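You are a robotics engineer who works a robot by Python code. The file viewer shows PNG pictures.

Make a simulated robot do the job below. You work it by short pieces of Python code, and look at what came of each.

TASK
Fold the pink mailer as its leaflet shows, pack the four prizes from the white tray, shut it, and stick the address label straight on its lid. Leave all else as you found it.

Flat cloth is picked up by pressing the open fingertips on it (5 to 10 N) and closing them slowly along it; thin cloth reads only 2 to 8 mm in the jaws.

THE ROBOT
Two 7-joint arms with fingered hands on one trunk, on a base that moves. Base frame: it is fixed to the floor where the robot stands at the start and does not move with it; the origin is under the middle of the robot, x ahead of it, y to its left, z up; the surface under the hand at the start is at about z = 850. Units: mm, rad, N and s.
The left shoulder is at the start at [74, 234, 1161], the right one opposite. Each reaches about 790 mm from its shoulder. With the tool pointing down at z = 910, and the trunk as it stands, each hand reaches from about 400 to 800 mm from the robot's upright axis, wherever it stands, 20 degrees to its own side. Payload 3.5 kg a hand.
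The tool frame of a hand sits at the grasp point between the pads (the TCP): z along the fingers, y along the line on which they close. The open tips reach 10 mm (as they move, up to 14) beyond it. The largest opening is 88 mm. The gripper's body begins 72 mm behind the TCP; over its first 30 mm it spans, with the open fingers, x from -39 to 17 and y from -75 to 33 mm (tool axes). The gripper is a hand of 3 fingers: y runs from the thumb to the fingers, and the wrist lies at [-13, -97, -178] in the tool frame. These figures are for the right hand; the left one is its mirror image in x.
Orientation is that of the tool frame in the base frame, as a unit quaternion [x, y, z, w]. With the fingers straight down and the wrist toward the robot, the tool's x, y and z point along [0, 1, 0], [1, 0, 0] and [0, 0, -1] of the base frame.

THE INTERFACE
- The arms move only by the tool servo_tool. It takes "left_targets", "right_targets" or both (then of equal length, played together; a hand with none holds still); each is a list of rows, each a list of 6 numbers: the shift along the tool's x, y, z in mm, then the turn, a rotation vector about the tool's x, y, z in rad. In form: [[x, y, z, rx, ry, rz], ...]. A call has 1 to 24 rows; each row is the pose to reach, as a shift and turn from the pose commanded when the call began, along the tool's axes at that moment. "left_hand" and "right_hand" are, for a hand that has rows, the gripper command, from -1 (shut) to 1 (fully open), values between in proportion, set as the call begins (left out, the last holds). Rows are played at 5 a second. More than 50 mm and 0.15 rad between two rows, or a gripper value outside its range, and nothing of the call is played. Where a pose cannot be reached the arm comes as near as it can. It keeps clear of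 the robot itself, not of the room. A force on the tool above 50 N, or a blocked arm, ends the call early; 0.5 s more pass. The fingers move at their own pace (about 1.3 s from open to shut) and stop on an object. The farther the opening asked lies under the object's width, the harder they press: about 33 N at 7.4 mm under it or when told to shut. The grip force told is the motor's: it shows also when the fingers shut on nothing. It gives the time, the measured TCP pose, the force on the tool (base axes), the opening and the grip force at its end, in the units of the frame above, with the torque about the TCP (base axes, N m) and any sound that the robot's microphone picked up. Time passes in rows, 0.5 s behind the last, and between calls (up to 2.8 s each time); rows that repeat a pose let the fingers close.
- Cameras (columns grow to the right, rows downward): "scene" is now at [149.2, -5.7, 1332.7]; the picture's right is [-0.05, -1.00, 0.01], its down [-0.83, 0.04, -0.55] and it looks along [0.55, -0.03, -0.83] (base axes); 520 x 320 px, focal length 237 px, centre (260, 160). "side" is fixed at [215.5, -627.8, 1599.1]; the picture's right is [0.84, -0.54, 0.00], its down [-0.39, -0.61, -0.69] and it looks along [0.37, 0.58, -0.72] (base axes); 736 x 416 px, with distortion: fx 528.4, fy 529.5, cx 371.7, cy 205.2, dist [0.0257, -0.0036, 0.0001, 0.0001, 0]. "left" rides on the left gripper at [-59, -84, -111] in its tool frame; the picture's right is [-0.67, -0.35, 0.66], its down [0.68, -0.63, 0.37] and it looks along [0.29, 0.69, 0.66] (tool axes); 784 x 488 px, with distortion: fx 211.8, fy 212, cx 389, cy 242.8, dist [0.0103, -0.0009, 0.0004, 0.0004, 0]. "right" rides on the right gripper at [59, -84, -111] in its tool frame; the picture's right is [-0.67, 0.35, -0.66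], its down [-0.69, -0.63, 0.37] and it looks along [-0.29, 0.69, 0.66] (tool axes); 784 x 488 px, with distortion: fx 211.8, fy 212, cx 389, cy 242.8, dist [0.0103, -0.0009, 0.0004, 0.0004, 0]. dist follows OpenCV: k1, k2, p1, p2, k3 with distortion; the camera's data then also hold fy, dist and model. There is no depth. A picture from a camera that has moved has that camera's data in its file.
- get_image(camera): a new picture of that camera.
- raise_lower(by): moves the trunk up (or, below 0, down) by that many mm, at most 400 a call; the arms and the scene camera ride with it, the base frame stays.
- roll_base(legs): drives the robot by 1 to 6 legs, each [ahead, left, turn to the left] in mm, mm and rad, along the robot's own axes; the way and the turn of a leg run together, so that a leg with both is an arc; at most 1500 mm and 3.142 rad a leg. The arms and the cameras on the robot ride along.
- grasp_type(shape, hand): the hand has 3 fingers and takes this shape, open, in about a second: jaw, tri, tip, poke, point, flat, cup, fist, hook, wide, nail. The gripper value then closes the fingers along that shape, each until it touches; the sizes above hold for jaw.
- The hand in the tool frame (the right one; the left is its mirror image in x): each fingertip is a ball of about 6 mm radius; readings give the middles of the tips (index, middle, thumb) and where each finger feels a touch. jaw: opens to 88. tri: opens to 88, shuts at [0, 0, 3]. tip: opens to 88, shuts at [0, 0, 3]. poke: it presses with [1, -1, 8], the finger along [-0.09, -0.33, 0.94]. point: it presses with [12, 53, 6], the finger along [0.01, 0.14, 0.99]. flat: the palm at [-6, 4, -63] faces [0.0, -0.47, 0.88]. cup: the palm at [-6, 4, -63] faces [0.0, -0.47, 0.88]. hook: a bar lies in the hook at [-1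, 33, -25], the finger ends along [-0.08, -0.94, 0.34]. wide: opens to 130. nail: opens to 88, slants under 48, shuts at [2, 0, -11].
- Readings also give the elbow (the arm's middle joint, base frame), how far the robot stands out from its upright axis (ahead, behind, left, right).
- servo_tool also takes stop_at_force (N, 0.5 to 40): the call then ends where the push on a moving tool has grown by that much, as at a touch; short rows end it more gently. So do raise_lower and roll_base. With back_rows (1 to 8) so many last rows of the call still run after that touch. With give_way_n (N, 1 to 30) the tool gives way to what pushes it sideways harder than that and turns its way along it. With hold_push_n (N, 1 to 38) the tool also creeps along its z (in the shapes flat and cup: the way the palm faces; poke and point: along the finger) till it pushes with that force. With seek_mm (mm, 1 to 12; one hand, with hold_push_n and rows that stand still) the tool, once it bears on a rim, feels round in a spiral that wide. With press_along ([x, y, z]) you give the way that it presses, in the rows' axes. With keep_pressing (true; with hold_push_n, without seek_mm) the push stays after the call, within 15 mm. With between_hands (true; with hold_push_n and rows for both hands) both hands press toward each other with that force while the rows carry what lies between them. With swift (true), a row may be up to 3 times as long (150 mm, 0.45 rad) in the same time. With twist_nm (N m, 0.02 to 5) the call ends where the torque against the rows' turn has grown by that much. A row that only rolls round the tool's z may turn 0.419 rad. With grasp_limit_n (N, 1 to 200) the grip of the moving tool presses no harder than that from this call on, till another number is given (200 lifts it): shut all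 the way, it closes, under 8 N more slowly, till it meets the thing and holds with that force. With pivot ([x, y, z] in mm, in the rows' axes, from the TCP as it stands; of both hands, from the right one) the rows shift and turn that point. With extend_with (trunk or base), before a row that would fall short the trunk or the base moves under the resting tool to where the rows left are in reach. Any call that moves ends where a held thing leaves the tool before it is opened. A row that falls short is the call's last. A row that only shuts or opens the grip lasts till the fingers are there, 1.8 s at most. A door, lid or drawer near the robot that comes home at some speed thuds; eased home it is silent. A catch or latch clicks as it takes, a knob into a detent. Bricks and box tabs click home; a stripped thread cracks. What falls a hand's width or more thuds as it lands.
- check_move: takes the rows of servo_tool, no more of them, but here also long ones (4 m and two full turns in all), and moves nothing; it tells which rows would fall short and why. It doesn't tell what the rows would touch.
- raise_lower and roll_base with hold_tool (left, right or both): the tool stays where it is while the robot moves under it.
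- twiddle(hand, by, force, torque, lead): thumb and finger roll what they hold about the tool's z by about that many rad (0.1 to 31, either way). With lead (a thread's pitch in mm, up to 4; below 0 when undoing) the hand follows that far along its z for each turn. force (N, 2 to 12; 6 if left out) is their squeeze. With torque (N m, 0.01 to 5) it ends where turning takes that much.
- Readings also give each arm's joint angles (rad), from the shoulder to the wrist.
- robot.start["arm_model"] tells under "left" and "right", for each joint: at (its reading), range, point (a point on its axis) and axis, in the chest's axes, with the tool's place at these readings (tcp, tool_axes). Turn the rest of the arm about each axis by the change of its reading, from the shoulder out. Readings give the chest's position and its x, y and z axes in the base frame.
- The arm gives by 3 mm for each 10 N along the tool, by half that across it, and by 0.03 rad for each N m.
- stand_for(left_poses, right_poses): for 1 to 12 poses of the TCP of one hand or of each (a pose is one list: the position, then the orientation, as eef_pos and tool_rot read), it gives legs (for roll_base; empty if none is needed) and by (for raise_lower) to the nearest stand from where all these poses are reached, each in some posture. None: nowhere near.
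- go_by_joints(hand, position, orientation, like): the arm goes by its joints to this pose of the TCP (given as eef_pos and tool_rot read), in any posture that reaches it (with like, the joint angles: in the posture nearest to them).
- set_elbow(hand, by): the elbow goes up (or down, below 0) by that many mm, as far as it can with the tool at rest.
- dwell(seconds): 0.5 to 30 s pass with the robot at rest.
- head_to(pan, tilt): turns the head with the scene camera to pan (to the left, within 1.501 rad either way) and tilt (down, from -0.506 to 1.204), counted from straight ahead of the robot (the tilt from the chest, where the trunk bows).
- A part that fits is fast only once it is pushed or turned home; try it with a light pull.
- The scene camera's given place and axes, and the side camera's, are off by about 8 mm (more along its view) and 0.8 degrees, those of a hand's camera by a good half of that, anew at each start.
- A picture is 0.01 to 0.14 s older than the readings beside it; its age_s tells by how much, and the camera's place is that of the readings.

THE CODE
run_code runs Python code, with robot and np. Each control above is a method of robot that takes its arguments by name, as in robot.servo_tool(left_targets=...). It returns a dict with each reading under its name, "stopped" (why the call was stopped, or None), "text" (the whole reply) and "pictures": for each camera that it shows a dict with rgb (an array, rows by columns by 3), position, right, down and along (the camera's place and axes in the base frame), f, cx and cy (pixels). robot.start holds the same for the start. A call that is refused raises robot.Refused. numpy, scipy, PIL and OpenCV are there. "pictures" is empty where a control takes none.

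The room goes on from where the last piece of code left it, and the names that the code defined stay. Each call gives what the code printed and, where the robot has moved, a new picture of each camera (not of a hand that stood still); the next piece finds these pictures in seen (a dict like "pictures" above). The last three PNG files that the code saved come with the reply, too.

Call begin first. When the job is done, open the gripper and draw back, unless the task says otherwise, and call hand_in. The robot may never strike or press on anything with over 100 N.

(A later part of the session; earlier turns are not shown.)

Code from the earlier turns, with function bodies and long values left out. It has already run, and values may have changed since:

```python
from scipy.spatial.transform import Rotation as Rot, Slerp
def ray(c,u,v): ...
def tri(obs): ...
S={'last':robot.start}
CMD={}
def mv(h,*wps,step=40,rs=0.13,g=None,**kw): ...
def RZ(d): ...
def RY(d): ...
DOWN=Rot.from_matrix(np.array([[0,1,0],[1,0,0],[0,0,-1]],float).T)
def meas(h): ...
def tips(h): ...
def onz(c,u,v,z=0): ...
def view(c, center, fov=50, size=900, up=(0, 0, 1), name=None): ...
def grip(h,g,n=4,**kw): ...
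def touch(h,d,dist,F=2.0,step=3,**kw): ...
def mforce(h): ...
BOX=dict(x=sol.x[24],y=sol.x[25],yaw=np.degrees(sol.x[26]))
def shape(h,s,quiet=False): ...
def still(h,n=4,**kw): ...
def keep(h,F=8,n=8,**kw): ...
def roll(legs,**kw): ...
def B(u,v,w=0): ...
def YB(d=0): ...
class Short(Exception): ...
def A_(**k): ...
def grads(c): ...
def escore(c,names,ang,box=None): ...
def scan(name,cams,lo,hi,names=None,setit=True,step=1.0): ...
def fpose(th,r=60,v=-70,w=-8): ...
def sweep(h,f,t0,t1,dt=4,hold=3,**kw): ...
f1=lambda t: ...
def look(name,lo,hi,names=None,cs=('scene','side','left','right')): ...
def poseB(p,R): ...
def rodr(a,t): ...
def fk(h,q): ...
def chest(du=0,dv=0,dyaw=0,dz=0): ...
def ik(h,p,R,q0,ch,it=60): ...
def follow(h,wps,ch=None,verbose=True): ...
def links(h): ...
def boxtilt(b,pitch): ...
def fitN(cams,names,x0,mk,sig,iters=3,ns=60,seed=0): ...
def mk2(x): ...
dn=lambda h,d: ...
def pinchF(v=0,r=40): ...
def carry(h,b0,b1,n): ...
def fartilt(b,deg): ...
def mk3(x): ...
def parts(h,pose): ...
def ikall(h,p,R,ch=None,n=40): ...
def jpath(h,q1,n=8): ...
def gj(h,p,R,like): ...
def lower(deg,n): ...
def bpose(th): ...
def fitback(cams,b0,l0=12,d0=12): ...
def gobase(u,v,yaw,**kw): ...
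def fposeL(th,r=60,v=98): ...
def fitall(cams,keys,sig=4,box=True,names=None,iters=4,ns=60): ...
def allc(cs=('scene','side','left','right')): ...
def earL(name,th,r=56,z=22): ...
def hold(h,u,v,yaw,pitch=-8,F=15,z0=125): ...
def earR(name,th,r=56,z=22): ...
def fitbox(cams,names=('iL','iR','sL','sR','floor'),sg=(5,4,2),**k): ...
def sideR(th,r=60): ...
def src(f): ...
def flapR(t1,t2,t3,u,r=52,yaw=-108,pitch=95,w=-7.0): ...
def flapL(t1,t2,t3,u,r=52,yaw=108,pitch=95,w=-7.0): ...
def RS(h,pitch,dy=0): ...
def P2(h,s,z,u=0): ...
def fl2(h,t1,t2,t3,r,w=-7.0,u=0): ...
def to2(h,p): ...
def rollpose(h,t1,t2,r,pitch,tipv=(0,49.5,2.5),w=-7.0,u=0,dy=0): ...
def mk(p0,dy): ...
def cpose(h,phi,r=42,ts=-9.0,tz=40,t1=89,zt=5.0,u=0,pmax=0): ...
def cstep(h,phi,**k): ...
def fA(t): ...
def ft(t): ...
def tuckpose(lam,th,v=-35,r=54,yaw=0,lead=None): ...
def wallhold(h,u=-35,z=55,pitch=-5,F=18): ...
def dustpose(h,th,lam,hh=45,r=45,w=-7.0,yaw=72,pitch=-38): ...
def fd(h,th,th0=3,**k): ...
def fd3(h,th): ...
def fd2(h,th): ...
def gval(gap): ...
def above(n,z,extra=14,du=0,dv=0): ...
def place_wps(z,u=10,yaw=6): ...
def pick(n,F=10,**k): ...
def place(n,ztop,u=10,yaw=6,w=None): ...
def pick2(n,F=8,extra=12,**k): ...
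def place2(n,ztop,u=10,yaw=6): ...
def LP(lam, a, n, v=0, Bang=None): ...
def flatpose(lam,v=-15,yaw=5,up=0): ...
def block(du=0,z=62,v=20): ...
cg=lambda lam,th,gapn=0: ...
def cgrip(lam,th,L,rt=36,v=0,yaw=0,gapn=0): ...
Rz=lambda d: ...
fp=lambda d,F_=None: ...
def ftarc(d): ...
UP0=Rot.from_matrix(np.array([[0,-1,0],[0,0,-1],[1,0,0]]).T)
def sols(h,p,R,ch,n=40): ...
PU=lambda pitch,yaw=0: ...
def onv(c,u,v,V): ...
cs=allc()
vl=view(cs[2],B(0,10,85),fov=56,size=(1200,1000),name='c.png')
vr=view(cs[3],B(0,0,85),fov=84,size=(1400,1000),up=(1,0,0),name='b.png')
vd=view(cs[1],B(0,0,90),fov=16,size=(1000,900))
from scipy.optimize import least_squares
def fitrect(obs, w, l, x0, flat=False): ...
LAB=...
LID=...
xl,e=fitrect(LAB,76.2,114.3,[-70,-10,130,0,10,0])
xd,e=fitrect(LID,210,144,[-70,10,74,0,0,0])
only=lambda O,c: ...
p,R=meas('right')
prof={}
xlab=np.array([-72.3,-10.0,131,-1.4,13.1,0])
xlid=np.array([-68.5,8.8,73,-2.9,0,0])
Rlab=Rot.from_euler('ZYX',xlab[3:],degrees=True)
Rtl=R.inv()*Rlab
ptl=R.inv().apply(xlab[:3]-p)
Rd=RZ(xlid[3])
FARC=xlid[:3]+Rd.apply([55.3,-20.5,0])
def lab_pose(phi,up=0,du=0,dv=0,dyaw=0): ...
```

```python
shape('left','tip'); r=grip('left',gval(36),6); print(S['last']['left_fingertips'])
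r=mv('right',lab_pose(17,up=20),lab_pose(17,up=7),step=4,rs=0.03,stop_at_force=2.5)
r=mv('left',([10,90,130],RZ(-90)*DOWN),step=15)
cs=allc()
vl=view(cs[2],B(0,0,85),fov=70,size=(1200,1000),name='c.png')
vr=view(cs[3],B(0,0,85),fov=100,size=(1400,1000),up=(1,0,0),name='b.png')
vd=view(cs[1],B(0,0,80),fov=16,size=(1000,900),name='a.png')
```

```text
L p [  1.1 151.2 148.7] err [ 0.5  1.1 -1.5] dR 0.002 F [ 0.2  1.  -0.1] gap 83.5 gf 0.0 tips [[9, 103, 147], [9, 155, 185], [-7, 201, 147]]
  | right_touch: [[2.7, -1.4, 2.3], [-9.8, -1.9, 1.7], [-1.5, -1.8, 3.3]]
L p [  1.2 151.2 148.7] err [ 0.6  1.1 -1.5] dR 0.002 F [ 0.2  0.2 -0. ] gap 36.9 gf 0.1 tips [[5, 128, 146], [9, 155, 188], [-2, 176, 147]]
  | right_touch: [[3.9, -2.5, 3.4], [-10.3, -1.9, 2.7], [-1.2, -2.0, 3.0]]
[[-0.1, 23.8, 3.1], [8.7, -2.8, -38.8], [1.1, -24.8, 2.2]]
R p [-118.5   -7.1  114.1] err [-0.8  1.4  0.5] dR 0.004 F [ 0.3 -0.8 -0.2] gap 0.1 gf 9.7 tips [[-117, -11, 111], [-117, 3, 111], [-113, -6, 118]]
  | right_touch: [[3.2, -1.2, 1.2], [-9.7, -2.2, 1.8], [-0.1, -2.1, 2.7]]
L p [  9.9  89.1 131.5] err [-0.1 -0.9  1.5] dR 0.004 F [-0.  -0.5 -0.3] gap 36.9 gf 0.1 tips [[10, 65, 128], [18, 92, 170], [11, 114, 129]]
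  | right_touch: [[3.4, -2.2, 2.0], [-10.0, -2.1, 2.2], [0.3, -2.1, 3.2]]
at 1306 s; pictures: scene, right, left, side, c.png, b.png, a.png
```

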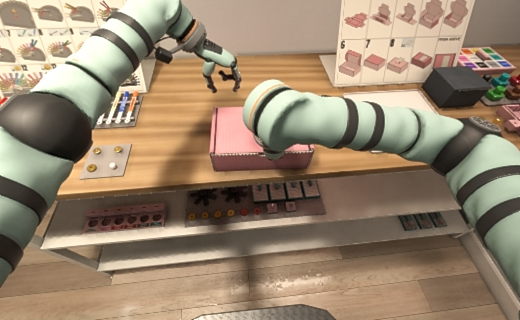

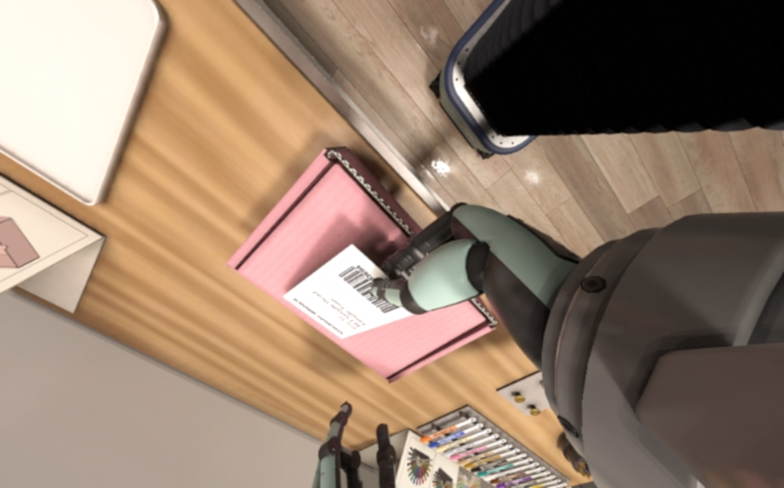

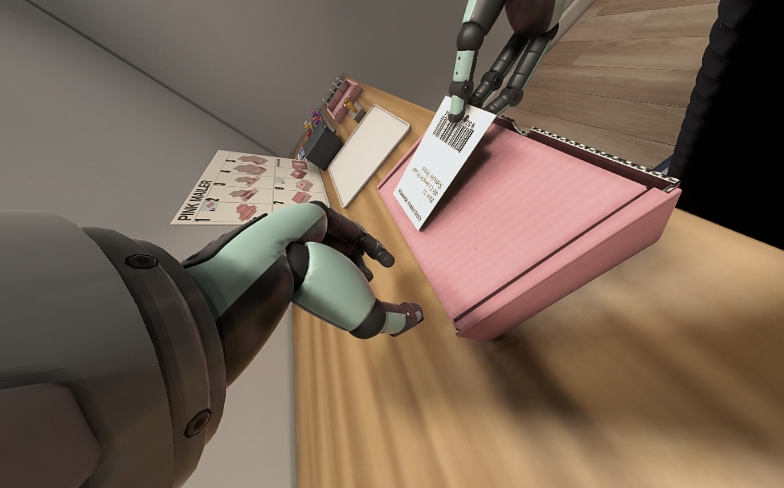

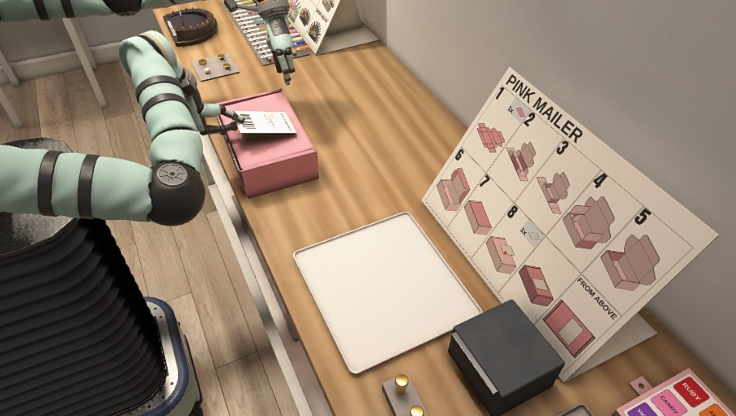

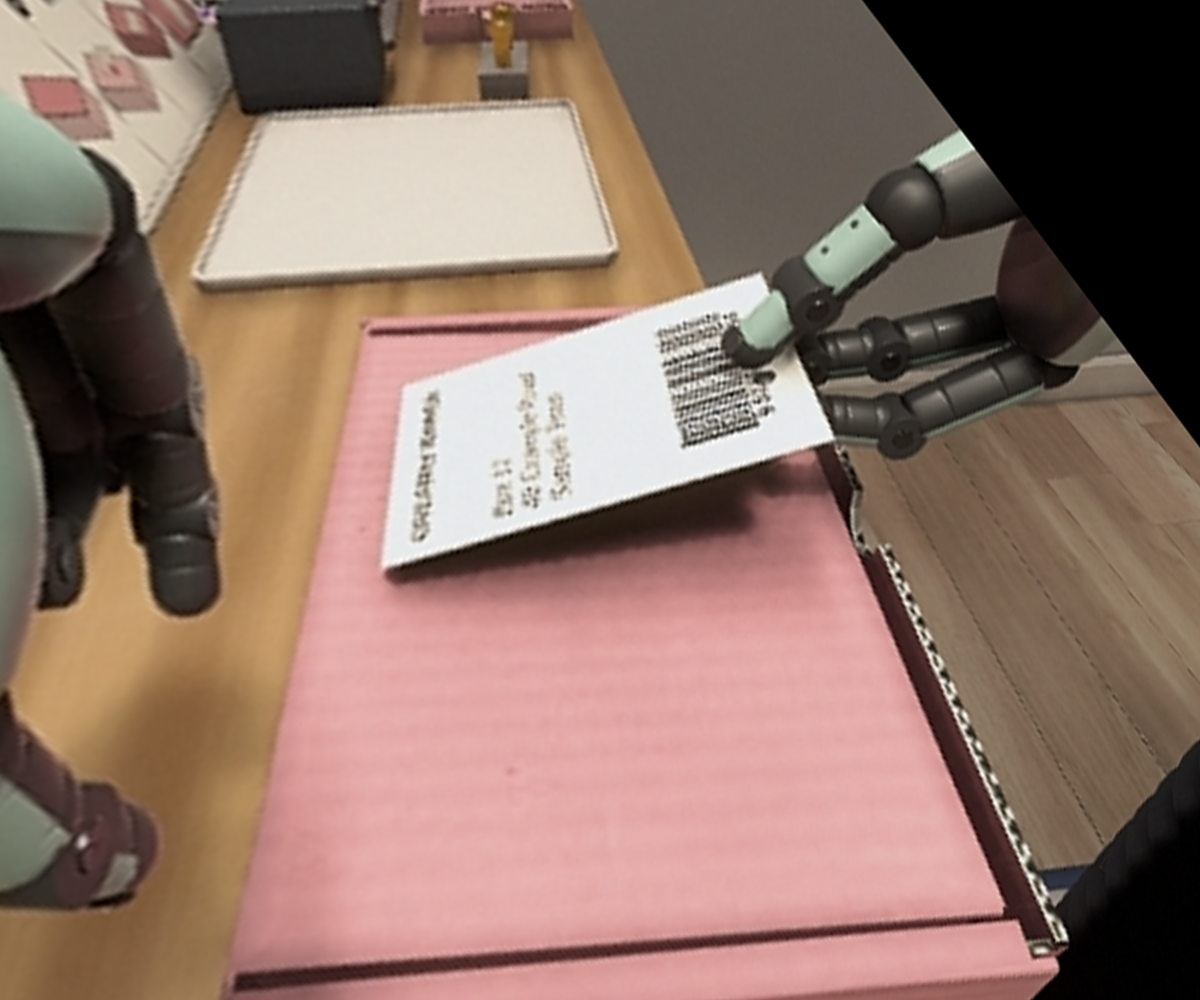

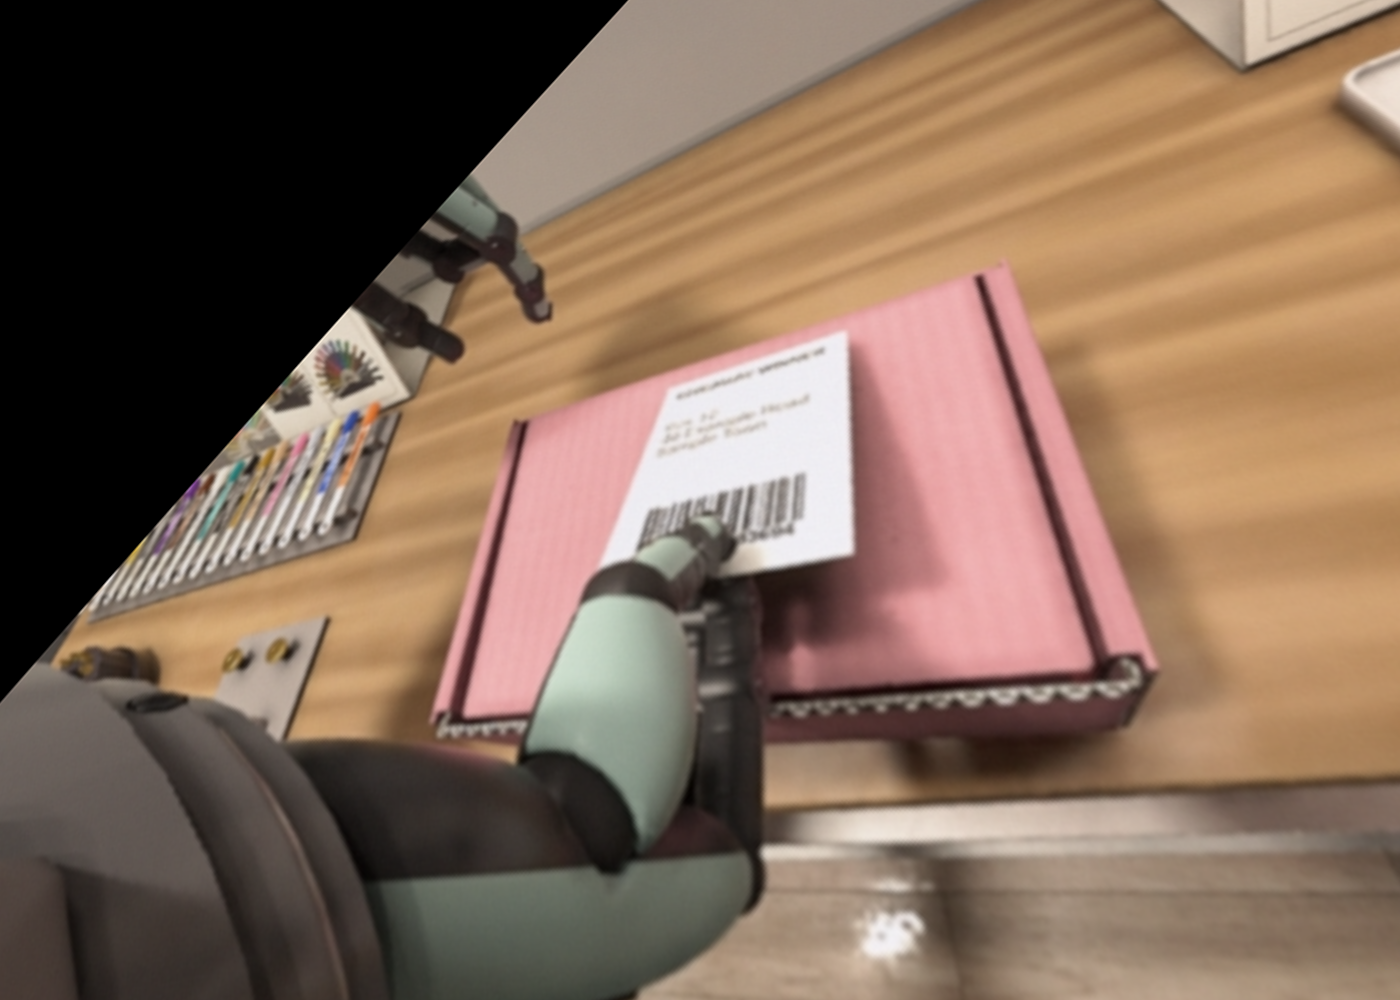

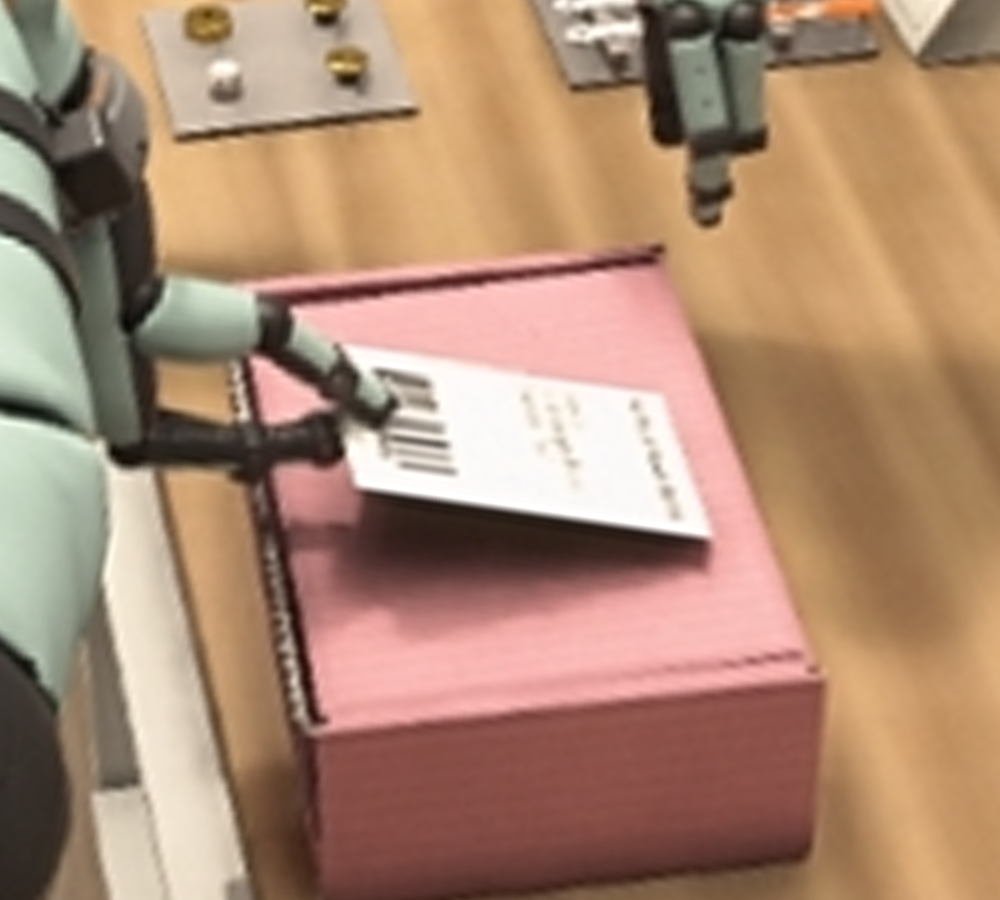

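```python
def joint(LAB,LID,cams,xl0,xd0,flat=False):
    CL=lambda l,w:dict(FL=[l/2,w/2,0],FR=[l/2,-w/2,0],NL=[-l/2,w/2,0],NR=[-l/2,-w/2,0])
    def res(x):
        o=[]
        for O,y,C in((LAB,x[:6],CL(114.3,76.2)),(LID,x[6:12],CL(x[12],x[13]))):
            R=Rot.from_euler('ZYX',y[3:],degrees=True)
            for k,ob in O.items():
                P=y[:3]+R.apply(C[k])
                for c,u,v in ob:
                    i=[j for j,cc in enumerate(cams) if cc is c][0]; d=x[14+6*i:20+6*i]
                    o+=list(np.cross(P-c['position']-d[:3],Rot.from_rotvec(d[3:],degrees=True).apply(ray(c,u,v)))/0.6)
        for i in range(len(cams)): d=x[14+6*i:20+6*i]; o+=list(d[:3]/3)+list(d[3:]/0.4)
        o+=[(x[12]-143.5)/2,(x[13]-210)/2,x[11]/0.3]
        return o
    s=least_squares(res,np.r_[xl0,xd0,143.5,210,np.zeros(6*len(cams))]); x=s.x
    Rd_=RZ(x[9]); Rl_=Rot.from_euler('ZYX',x[3:6],degrees=True); Rdd=Rot.from_euler('ZYX',x[9:12],degrees=True)
    far=x[:3]+Rl_.apply([57.15,0,0])
    print('label',x[:6].round(2),'lid',x[6:14].round(2),'rms',np.sqrt(np.mean(s.fun**2)).round(2))
    print('far edge in lid',Rdd.inv().apply(far-x[6:9]).round(1),'centre',Rdd.inv().apply(x[:3]-x[6:9]).round(1),'rel',(Rdd.inv()*Rl_).as_euler('ZYX',degrees=True).round(2))
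    return x
LAB={'FL':[(vl,383,568),(vr,669,388),(vd,661,393)],'FR':[(vl,403,388),(vr,848,331),(vd,711,539)],'NR':[(vl,760,272),(vr,854,555),(vd,356,488)],'NL':[(vl,834,439),(vd,340,343)]}
LID={'FL':[(vl,232,973),(vr,527,420),(vd,659,261)],'NL':[(vl,1005,911),(vr,466,714)],'FR':[(vl,369,334),(vr,973,275),(vd,803,651)],'NR':[(vr,1092,670),(vd,320,716)]}
x=joint(LAB,LID,[vl,vr,vd],[-70,-10,100,-3,17,0],xd)
print(x[14:].reshape(-1,6).round(1))
print('left cam far corners on z:',[ (onz(vl,*uv,83)).round(1) for uv in((383,568),(403,388))])
```

```text
label [-68.1  -8.4  97.1  -2.8  17.3   0.1] lid [-67.3  13.   69.2  -2.9  -2.3   0.1 144.4 211.1] rms 1.01
far edge in lid [ 55.3 -21.2   8.7] centre [  1.4 -21.3  27.9] rel [ 0.1 19.6 -0. ]
[[ 1.8  2.7 -1.1  0.2 -0.2  0.1]
 [-1.1  1.7 -3.3  0.2  0.4 -0.1]
 [-0.7 -4.4  4.4 -0.1 -0.2  0.1]]
left cam far corners on z: [array([-15.7,  25.2,  83. ]), array([-18.2, -50.5,  83. ])]
at 1306 s; pictures: none, as the robot has not moved
```

```python
r=mv('right',lab_pose(17,up=-1.5),step=1.5,rs=0.03,stop_at_force=2.5)
Rl_=YB(0)*RZ(xlid[3]-BOX['yaw']-90)*DOWN
pl=FARC+Rd.apply([-7.5,0,0]); print(pl)
r=mv('left',([pl[0],40,115],Rl_),([pl[0],pl[1],100],Rl_),step=10)
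cs=allc()
vl=view(cs[2],B(20,-20,80),fov=70,size=(1200,1000),name='c.png')
vr=view(cs[3],B(20,-20,80),fov=70,size=(1400,1000),up=(1,0,0),name='b.png')
vd=view(cs[1],B(0,0,80),fov=16,size=(1000,900),name='a.png')
```

```text
R p [-117.6   -9.7  106.2] err [ 0.2 -1.2  1.1] dR 0.003 F [-0.4 -0.4  0.3] gap 0.1 gf 10.1 tips [[-116, -14, 103], [-116, 0, 103], [-113, -9, 113]]
  | right_touch: [[2.9, -2.0, 1.0], [-10.2, -1.9, 1.8], [-0.4, -2.3, 3.2]]
[-21.8 -14.1  75.5]
L p [-20.5 -15.3 101.2] err [ 1.3 -1.3  1.2] dR 0.005 F [-0.3 -0.3  0.7] gap 36.9 gf 0.0 tips [[-22, -39, 98], [-12, -13, 140], [-18, 9, 99]]
  | right_touch: [[3.0, -2.4, 2.2], [-8.9, -2.3, 2.2], [0.5, -2.6, 2.0]]
at 1311 s; pictures: scene, right, left, side, c.png, b.png, a.png
```

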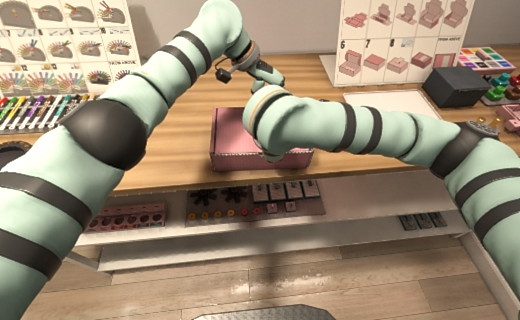

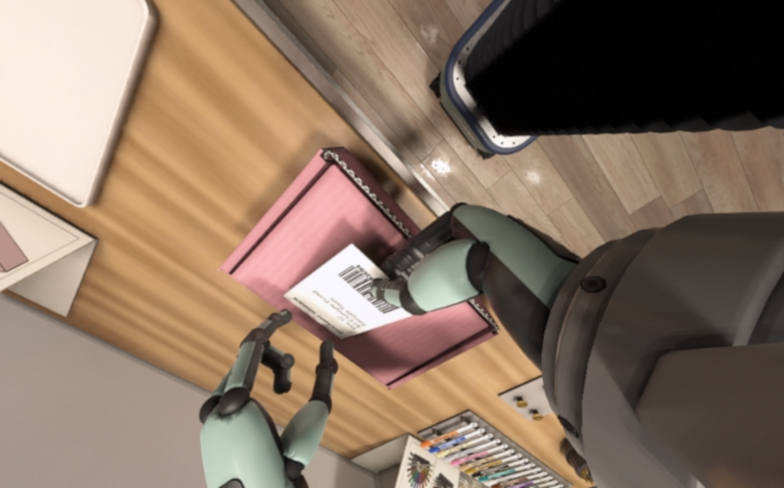

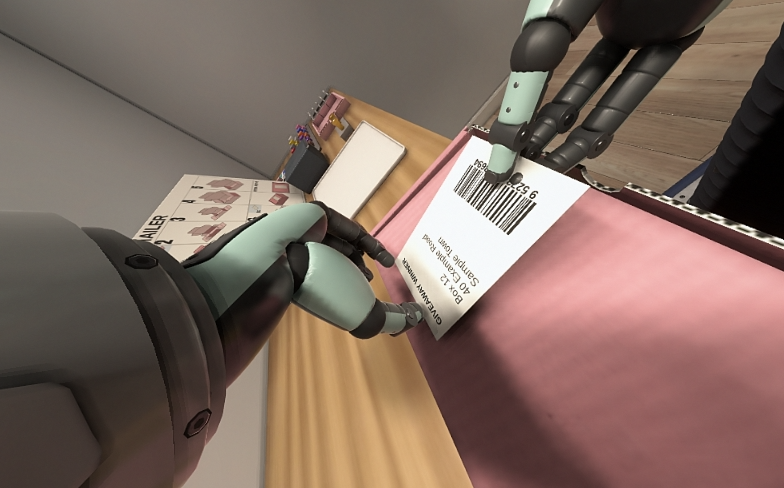

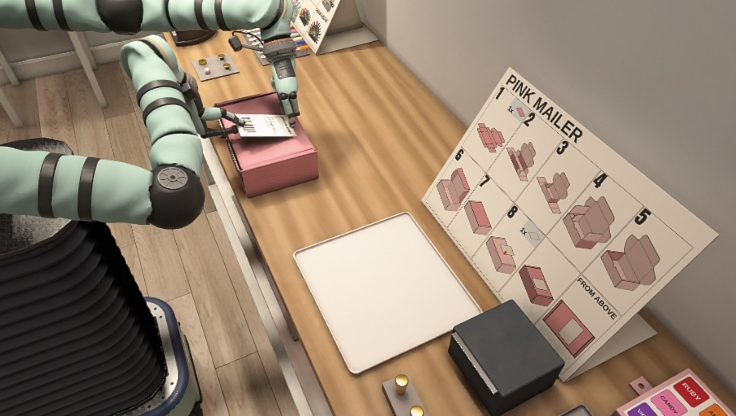

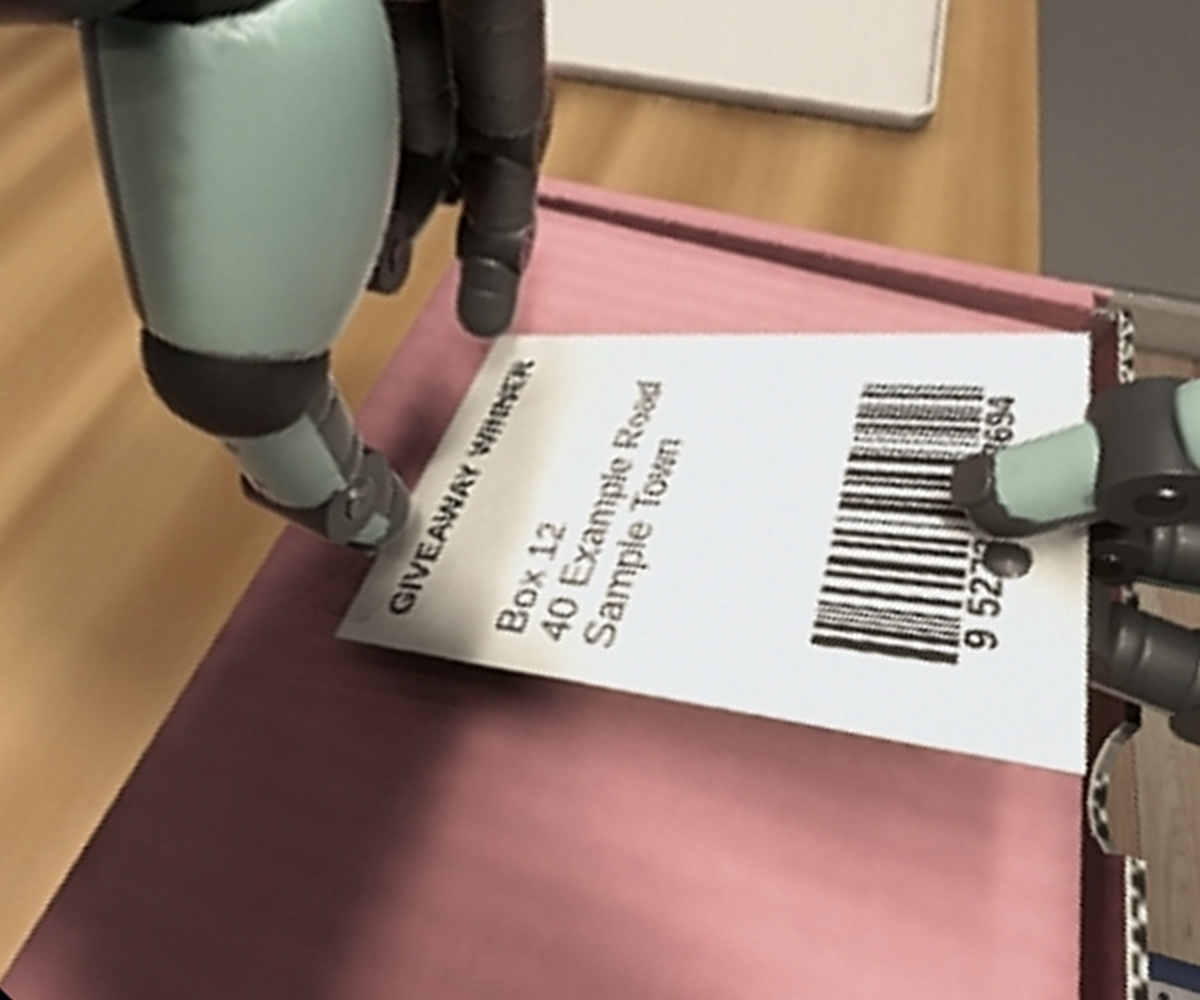

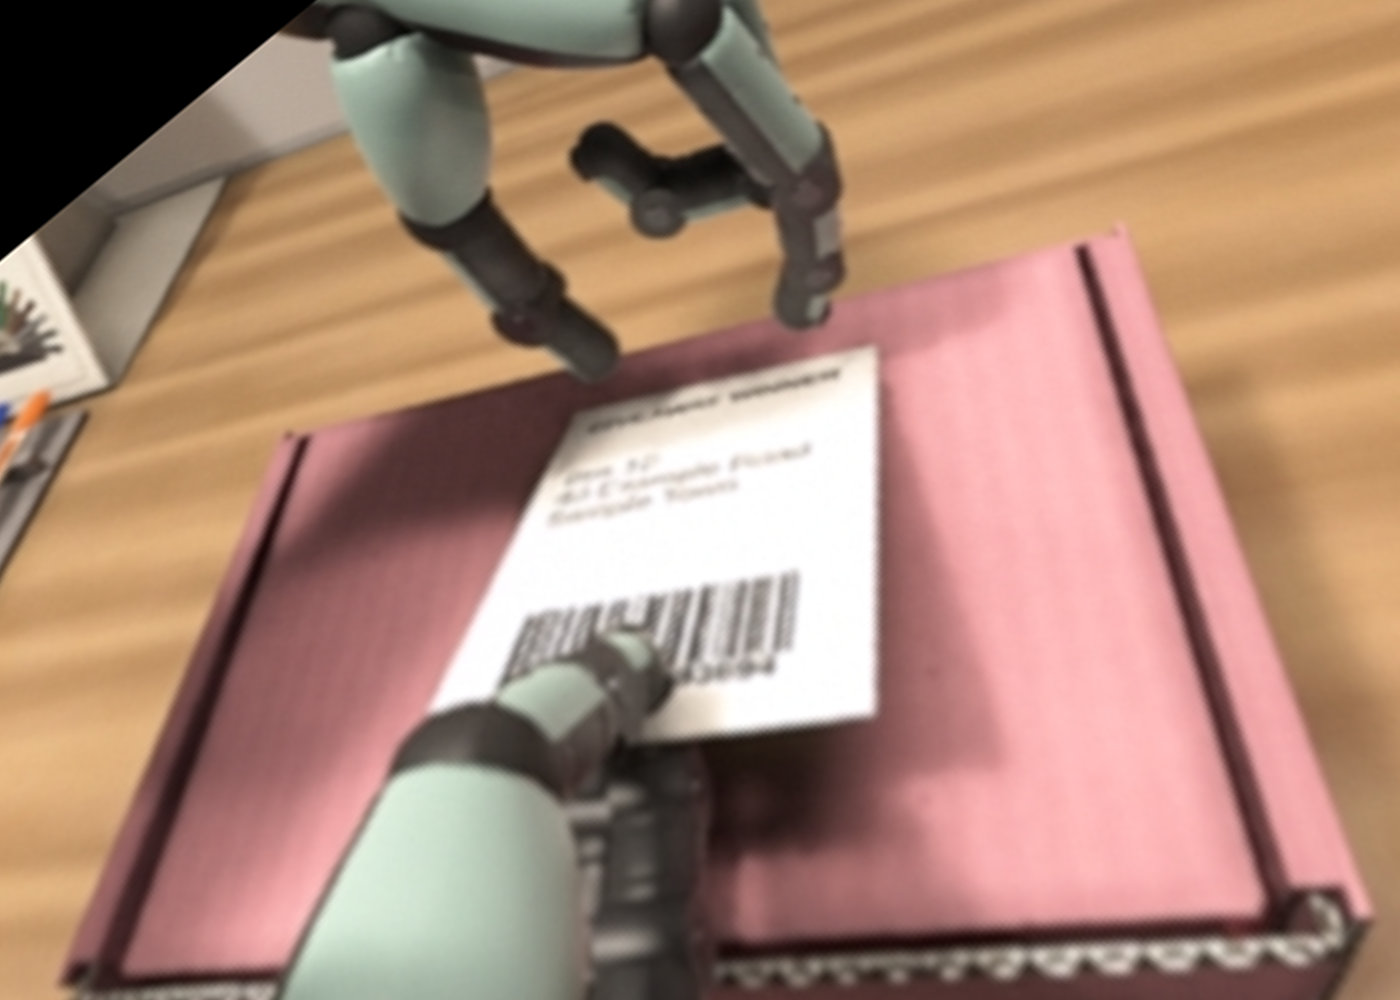

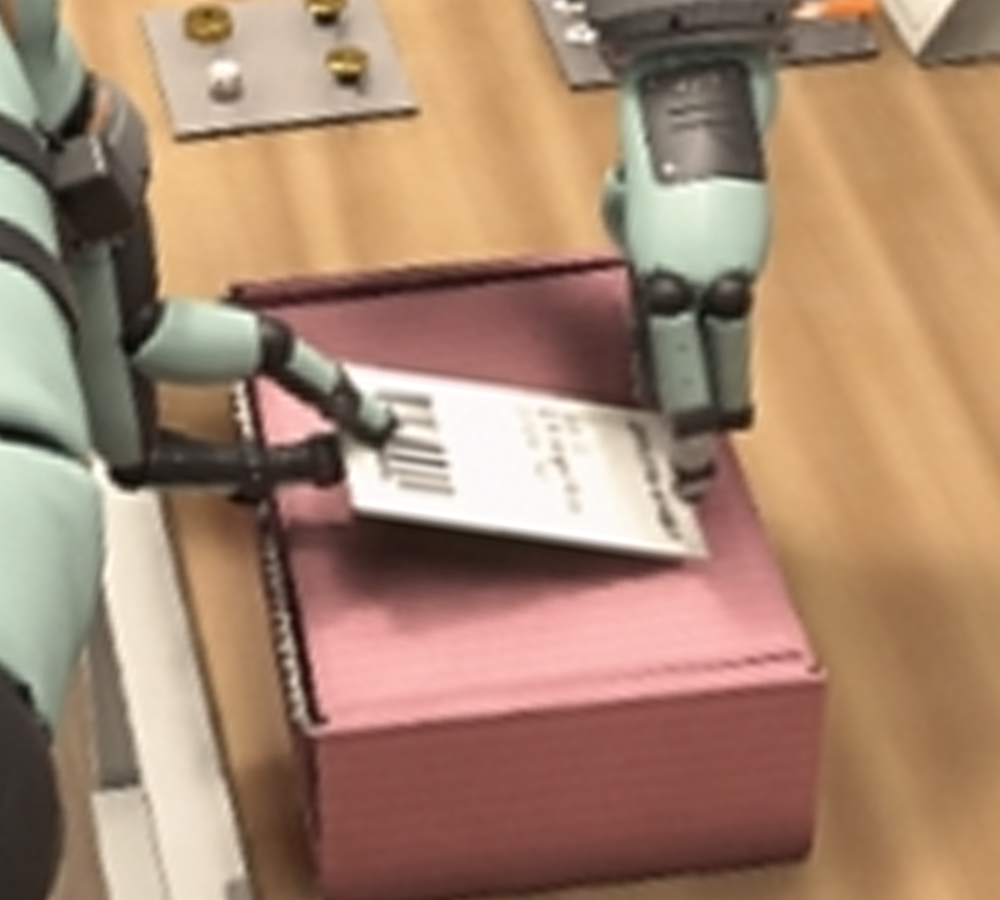

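```python
a,b=onz(vl,334,634,75.5),onz(vl,497,338,75.5); print(a,b, onz(vr,573,410,75.5),onz(vr,877,345,75.5))
print('tips by vision',tri([(vl,487,305),(vr,803,300)]),tri([(vl,378,508),(vr,593,353)]))
print(np.array(tips('left')).round(1))
```

```text
[-15.1  25.3  75.5] [-19.1 -48.3  75.5] [-9.3 25.4 75.5] [-14.9 -52.1  75.5]
tips by vision (array([-21.1, -39.6,  96.3]), [2.2490235232196123, 2.2490235232196176]) (array([-20. ,   9.5,  97.3]), [2.3234824435349988, 2.3234824435349943])
[[-21.8 -39.1  98.1]
 [-11.6 -13.  140. ]
 [-18.3   9.4  99. ]]
at 1311 s; pictures: none, as the robot has not moved
```

```python
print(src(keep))
p0=CMD['left'][0]
r=mv('left',([p0[0]-4,p0[1]+0.5,93],Rl_),step=3,stop_at_force=2)
r=touch('left',(0,0,-1),12,F=1.5,step=1)
r=still('left',3); print(mforce('left'),mforce('right'))
cs=allc()
vl=view(cs[2],B(20,-20,80),fov=70,size=(1200,1000),name='c.png')
vr=view(cs[3],B(20,-20,80),fov=70,size=(1400,1000),up=(1,0,0),name='b.png')
```

```text
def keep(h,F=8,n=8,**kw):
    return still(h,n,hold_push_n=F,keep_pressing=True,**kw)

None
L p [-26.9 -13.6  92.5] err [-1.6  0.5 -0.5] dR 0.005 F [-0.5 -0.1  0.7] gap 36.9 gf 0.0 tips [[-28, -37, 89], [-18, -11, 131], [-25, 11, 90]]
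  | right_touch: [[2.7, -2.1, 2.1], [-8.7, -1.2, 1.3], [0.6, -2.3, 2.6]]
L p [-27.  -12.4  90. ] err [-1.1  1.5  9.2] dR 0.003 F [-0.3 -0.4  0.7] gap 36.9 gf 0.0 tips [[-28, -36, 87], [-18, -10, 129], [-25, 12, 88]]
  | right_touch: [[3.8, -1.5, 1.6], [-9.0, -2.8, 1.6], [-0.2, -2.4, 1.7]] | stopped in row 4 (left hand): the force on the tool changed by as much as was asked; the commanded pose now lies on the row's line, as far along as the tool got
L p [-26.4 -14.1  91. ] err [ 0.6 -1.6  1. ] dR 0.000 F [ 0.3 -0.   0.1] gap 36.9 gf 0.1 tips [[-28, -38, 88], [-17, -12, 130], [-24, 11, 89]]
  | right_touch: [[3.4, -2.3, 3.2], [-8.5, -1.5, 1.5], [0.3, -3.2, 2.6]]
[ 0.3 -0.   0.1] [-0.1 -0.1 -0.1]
at 1315 s; pictures: scene, left, side, c.png, b.png
```

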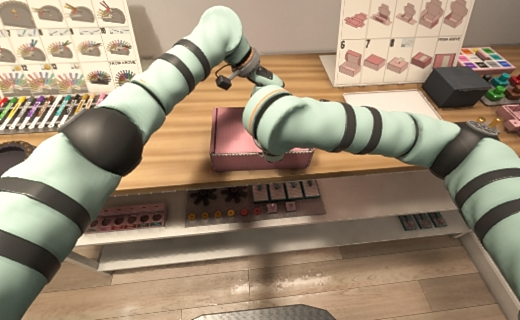

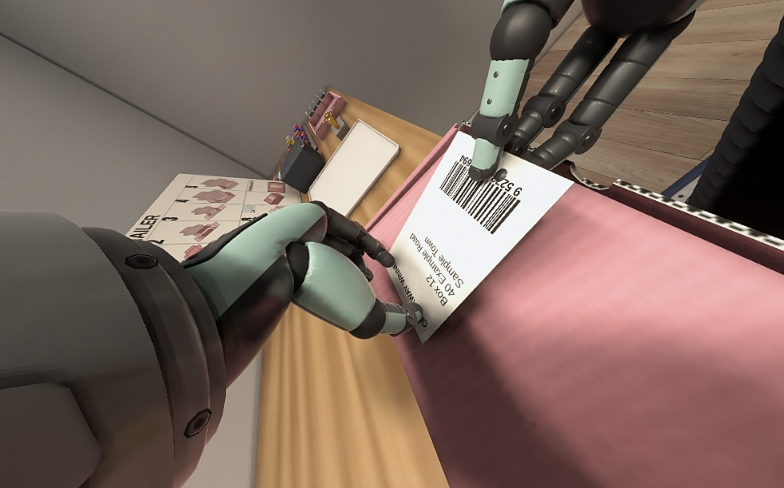

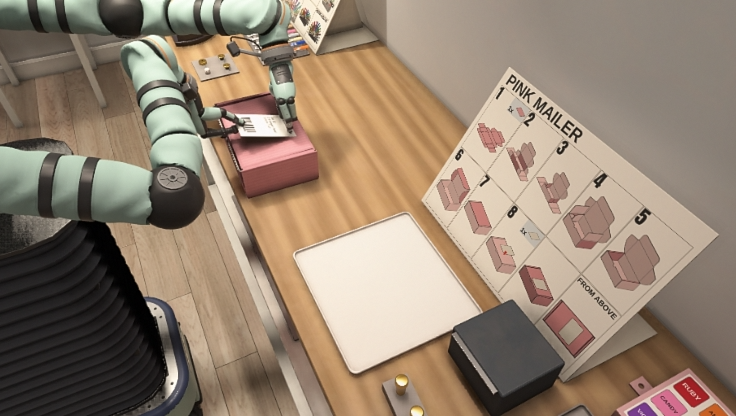

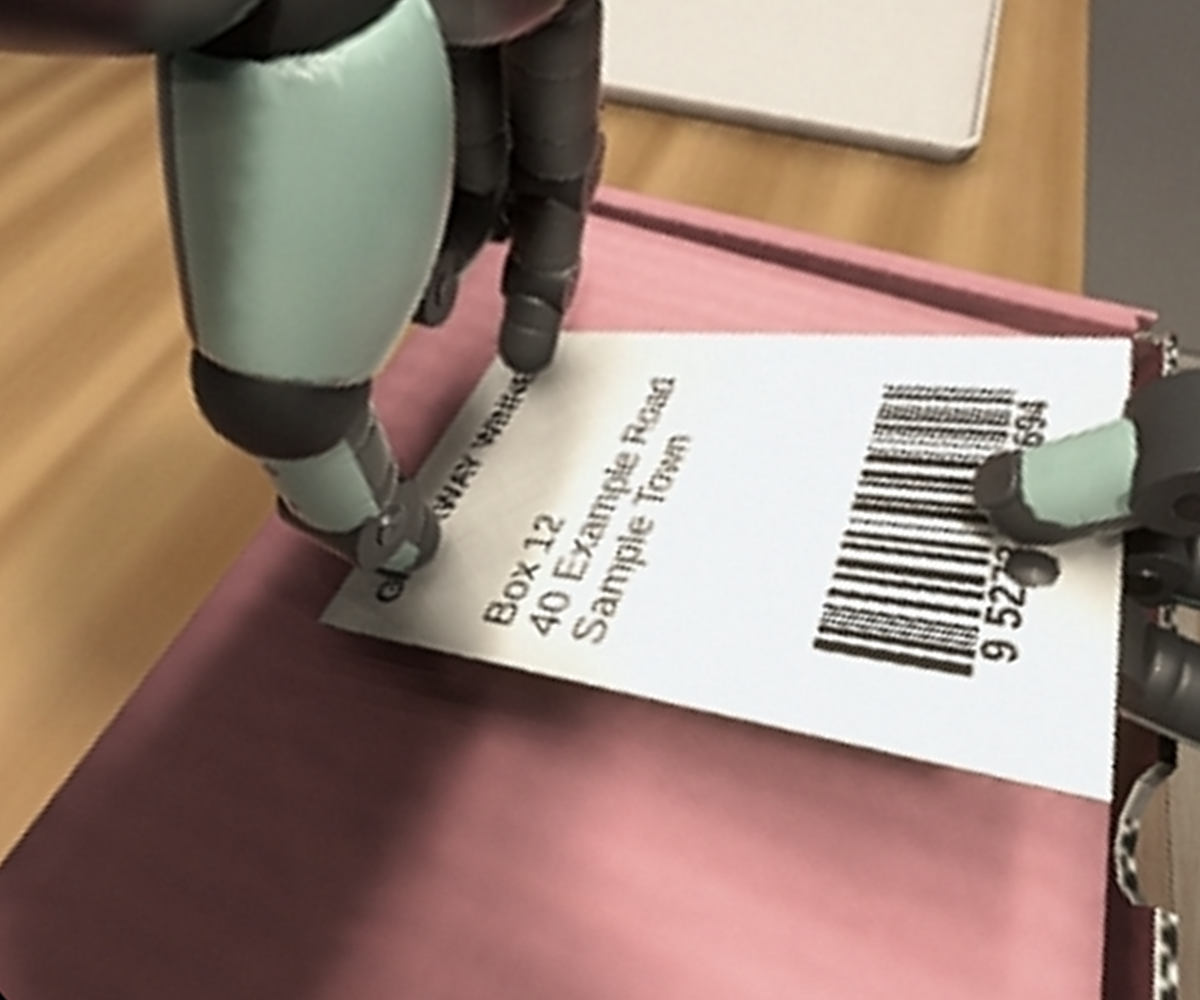

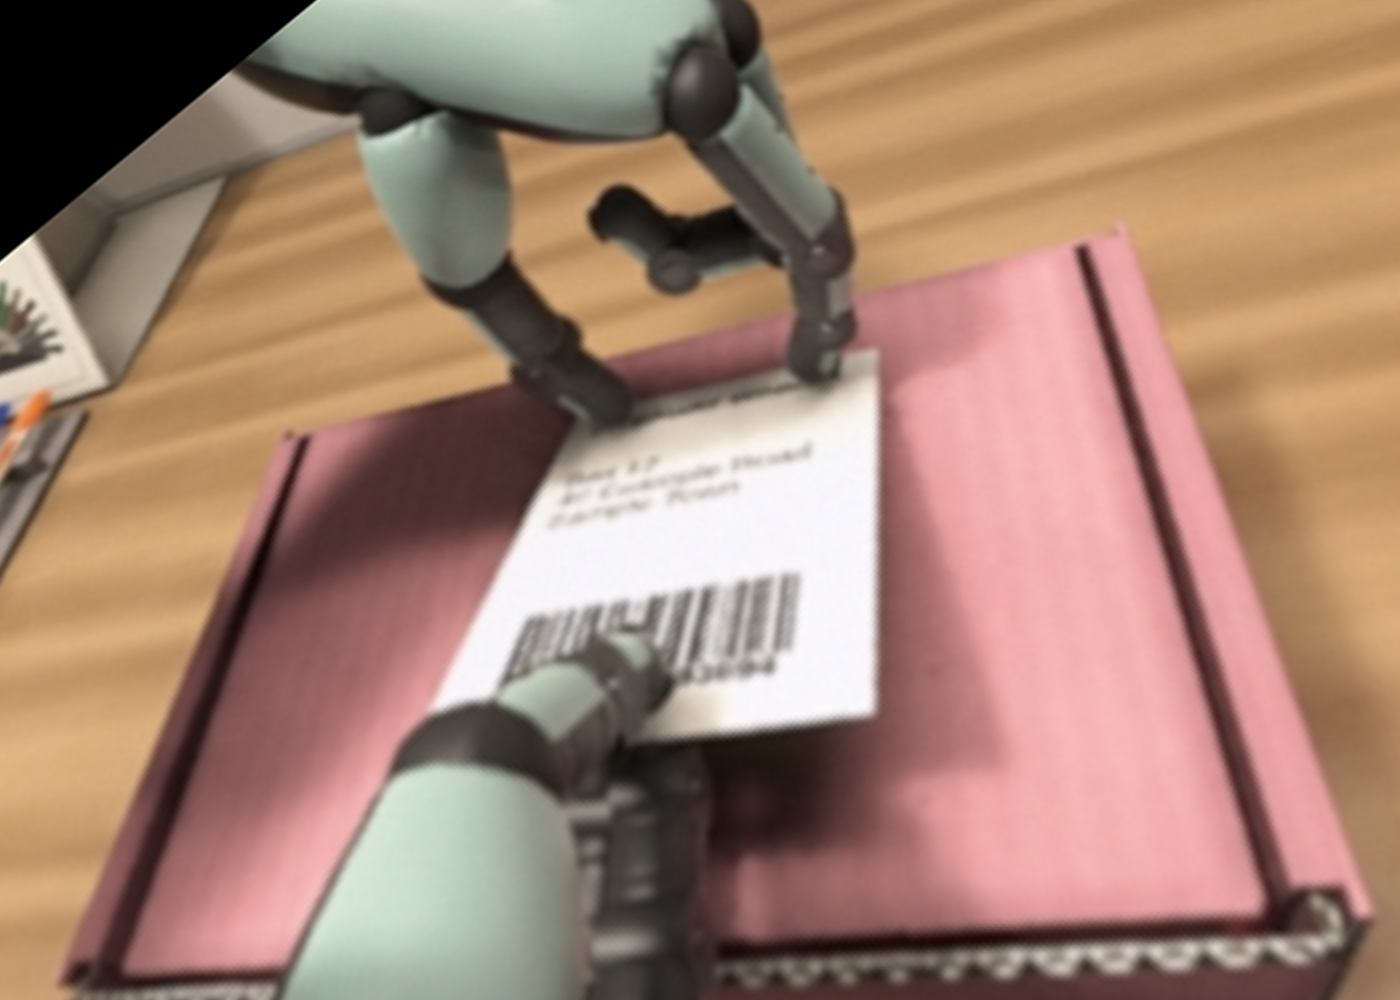

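```python
r=keep('left',2.5,10); print(mforce('left'),mforce('right')); print(r['text'][-300:])
cs=allc()
vl=view(cs[2],B(20,-20,80),fov=70,size=(1200,1000),name='c.png')
vr=view(cs[3],B(20,-20,80),fov=70,size=(1400,1000),up=(1,0,0),name='b.png')
```

```text
L p [-26.5 -14.5  90.6] err [ 0.3 -1.4  0.2] dR 0.002 F [0.6 0.3 2.7] gap 36.6 gf 0.0 tips [[-26, -39, 88], [-17, -12, 129], [-26, 11, 88]]
  | left_still pressing with: 2.5 | left_touch: [-, -, [-3.4, -27.3, 10.1]] | right_touch: [[3.3, -1.8, 1.7], [-9.3, -2.7, 2.7], [-0.2, -3.2, 2.4]]
[0.6 0.3 2.7] [-0.1  0.2 -0.4]
2.269]
trunk travel left (down, up): [-227.0, 228.0]
robot x, y, heading: [-37.6, 337.7, -0.131]
stands out: [672.0, 252.0, 306.0, 390.0]
chest position: [-23.9, 336.7, 1150.0]
chest axes: [[0.982, -0.1247, -0.1415], [0.1261, 0.992, 0.0005], [0.1403, -0.0183, 0.9899]]
head pan, tilt: [-0.099, 0.799]
at 1318 s; pictures: scene, side, c.png, b.png
```

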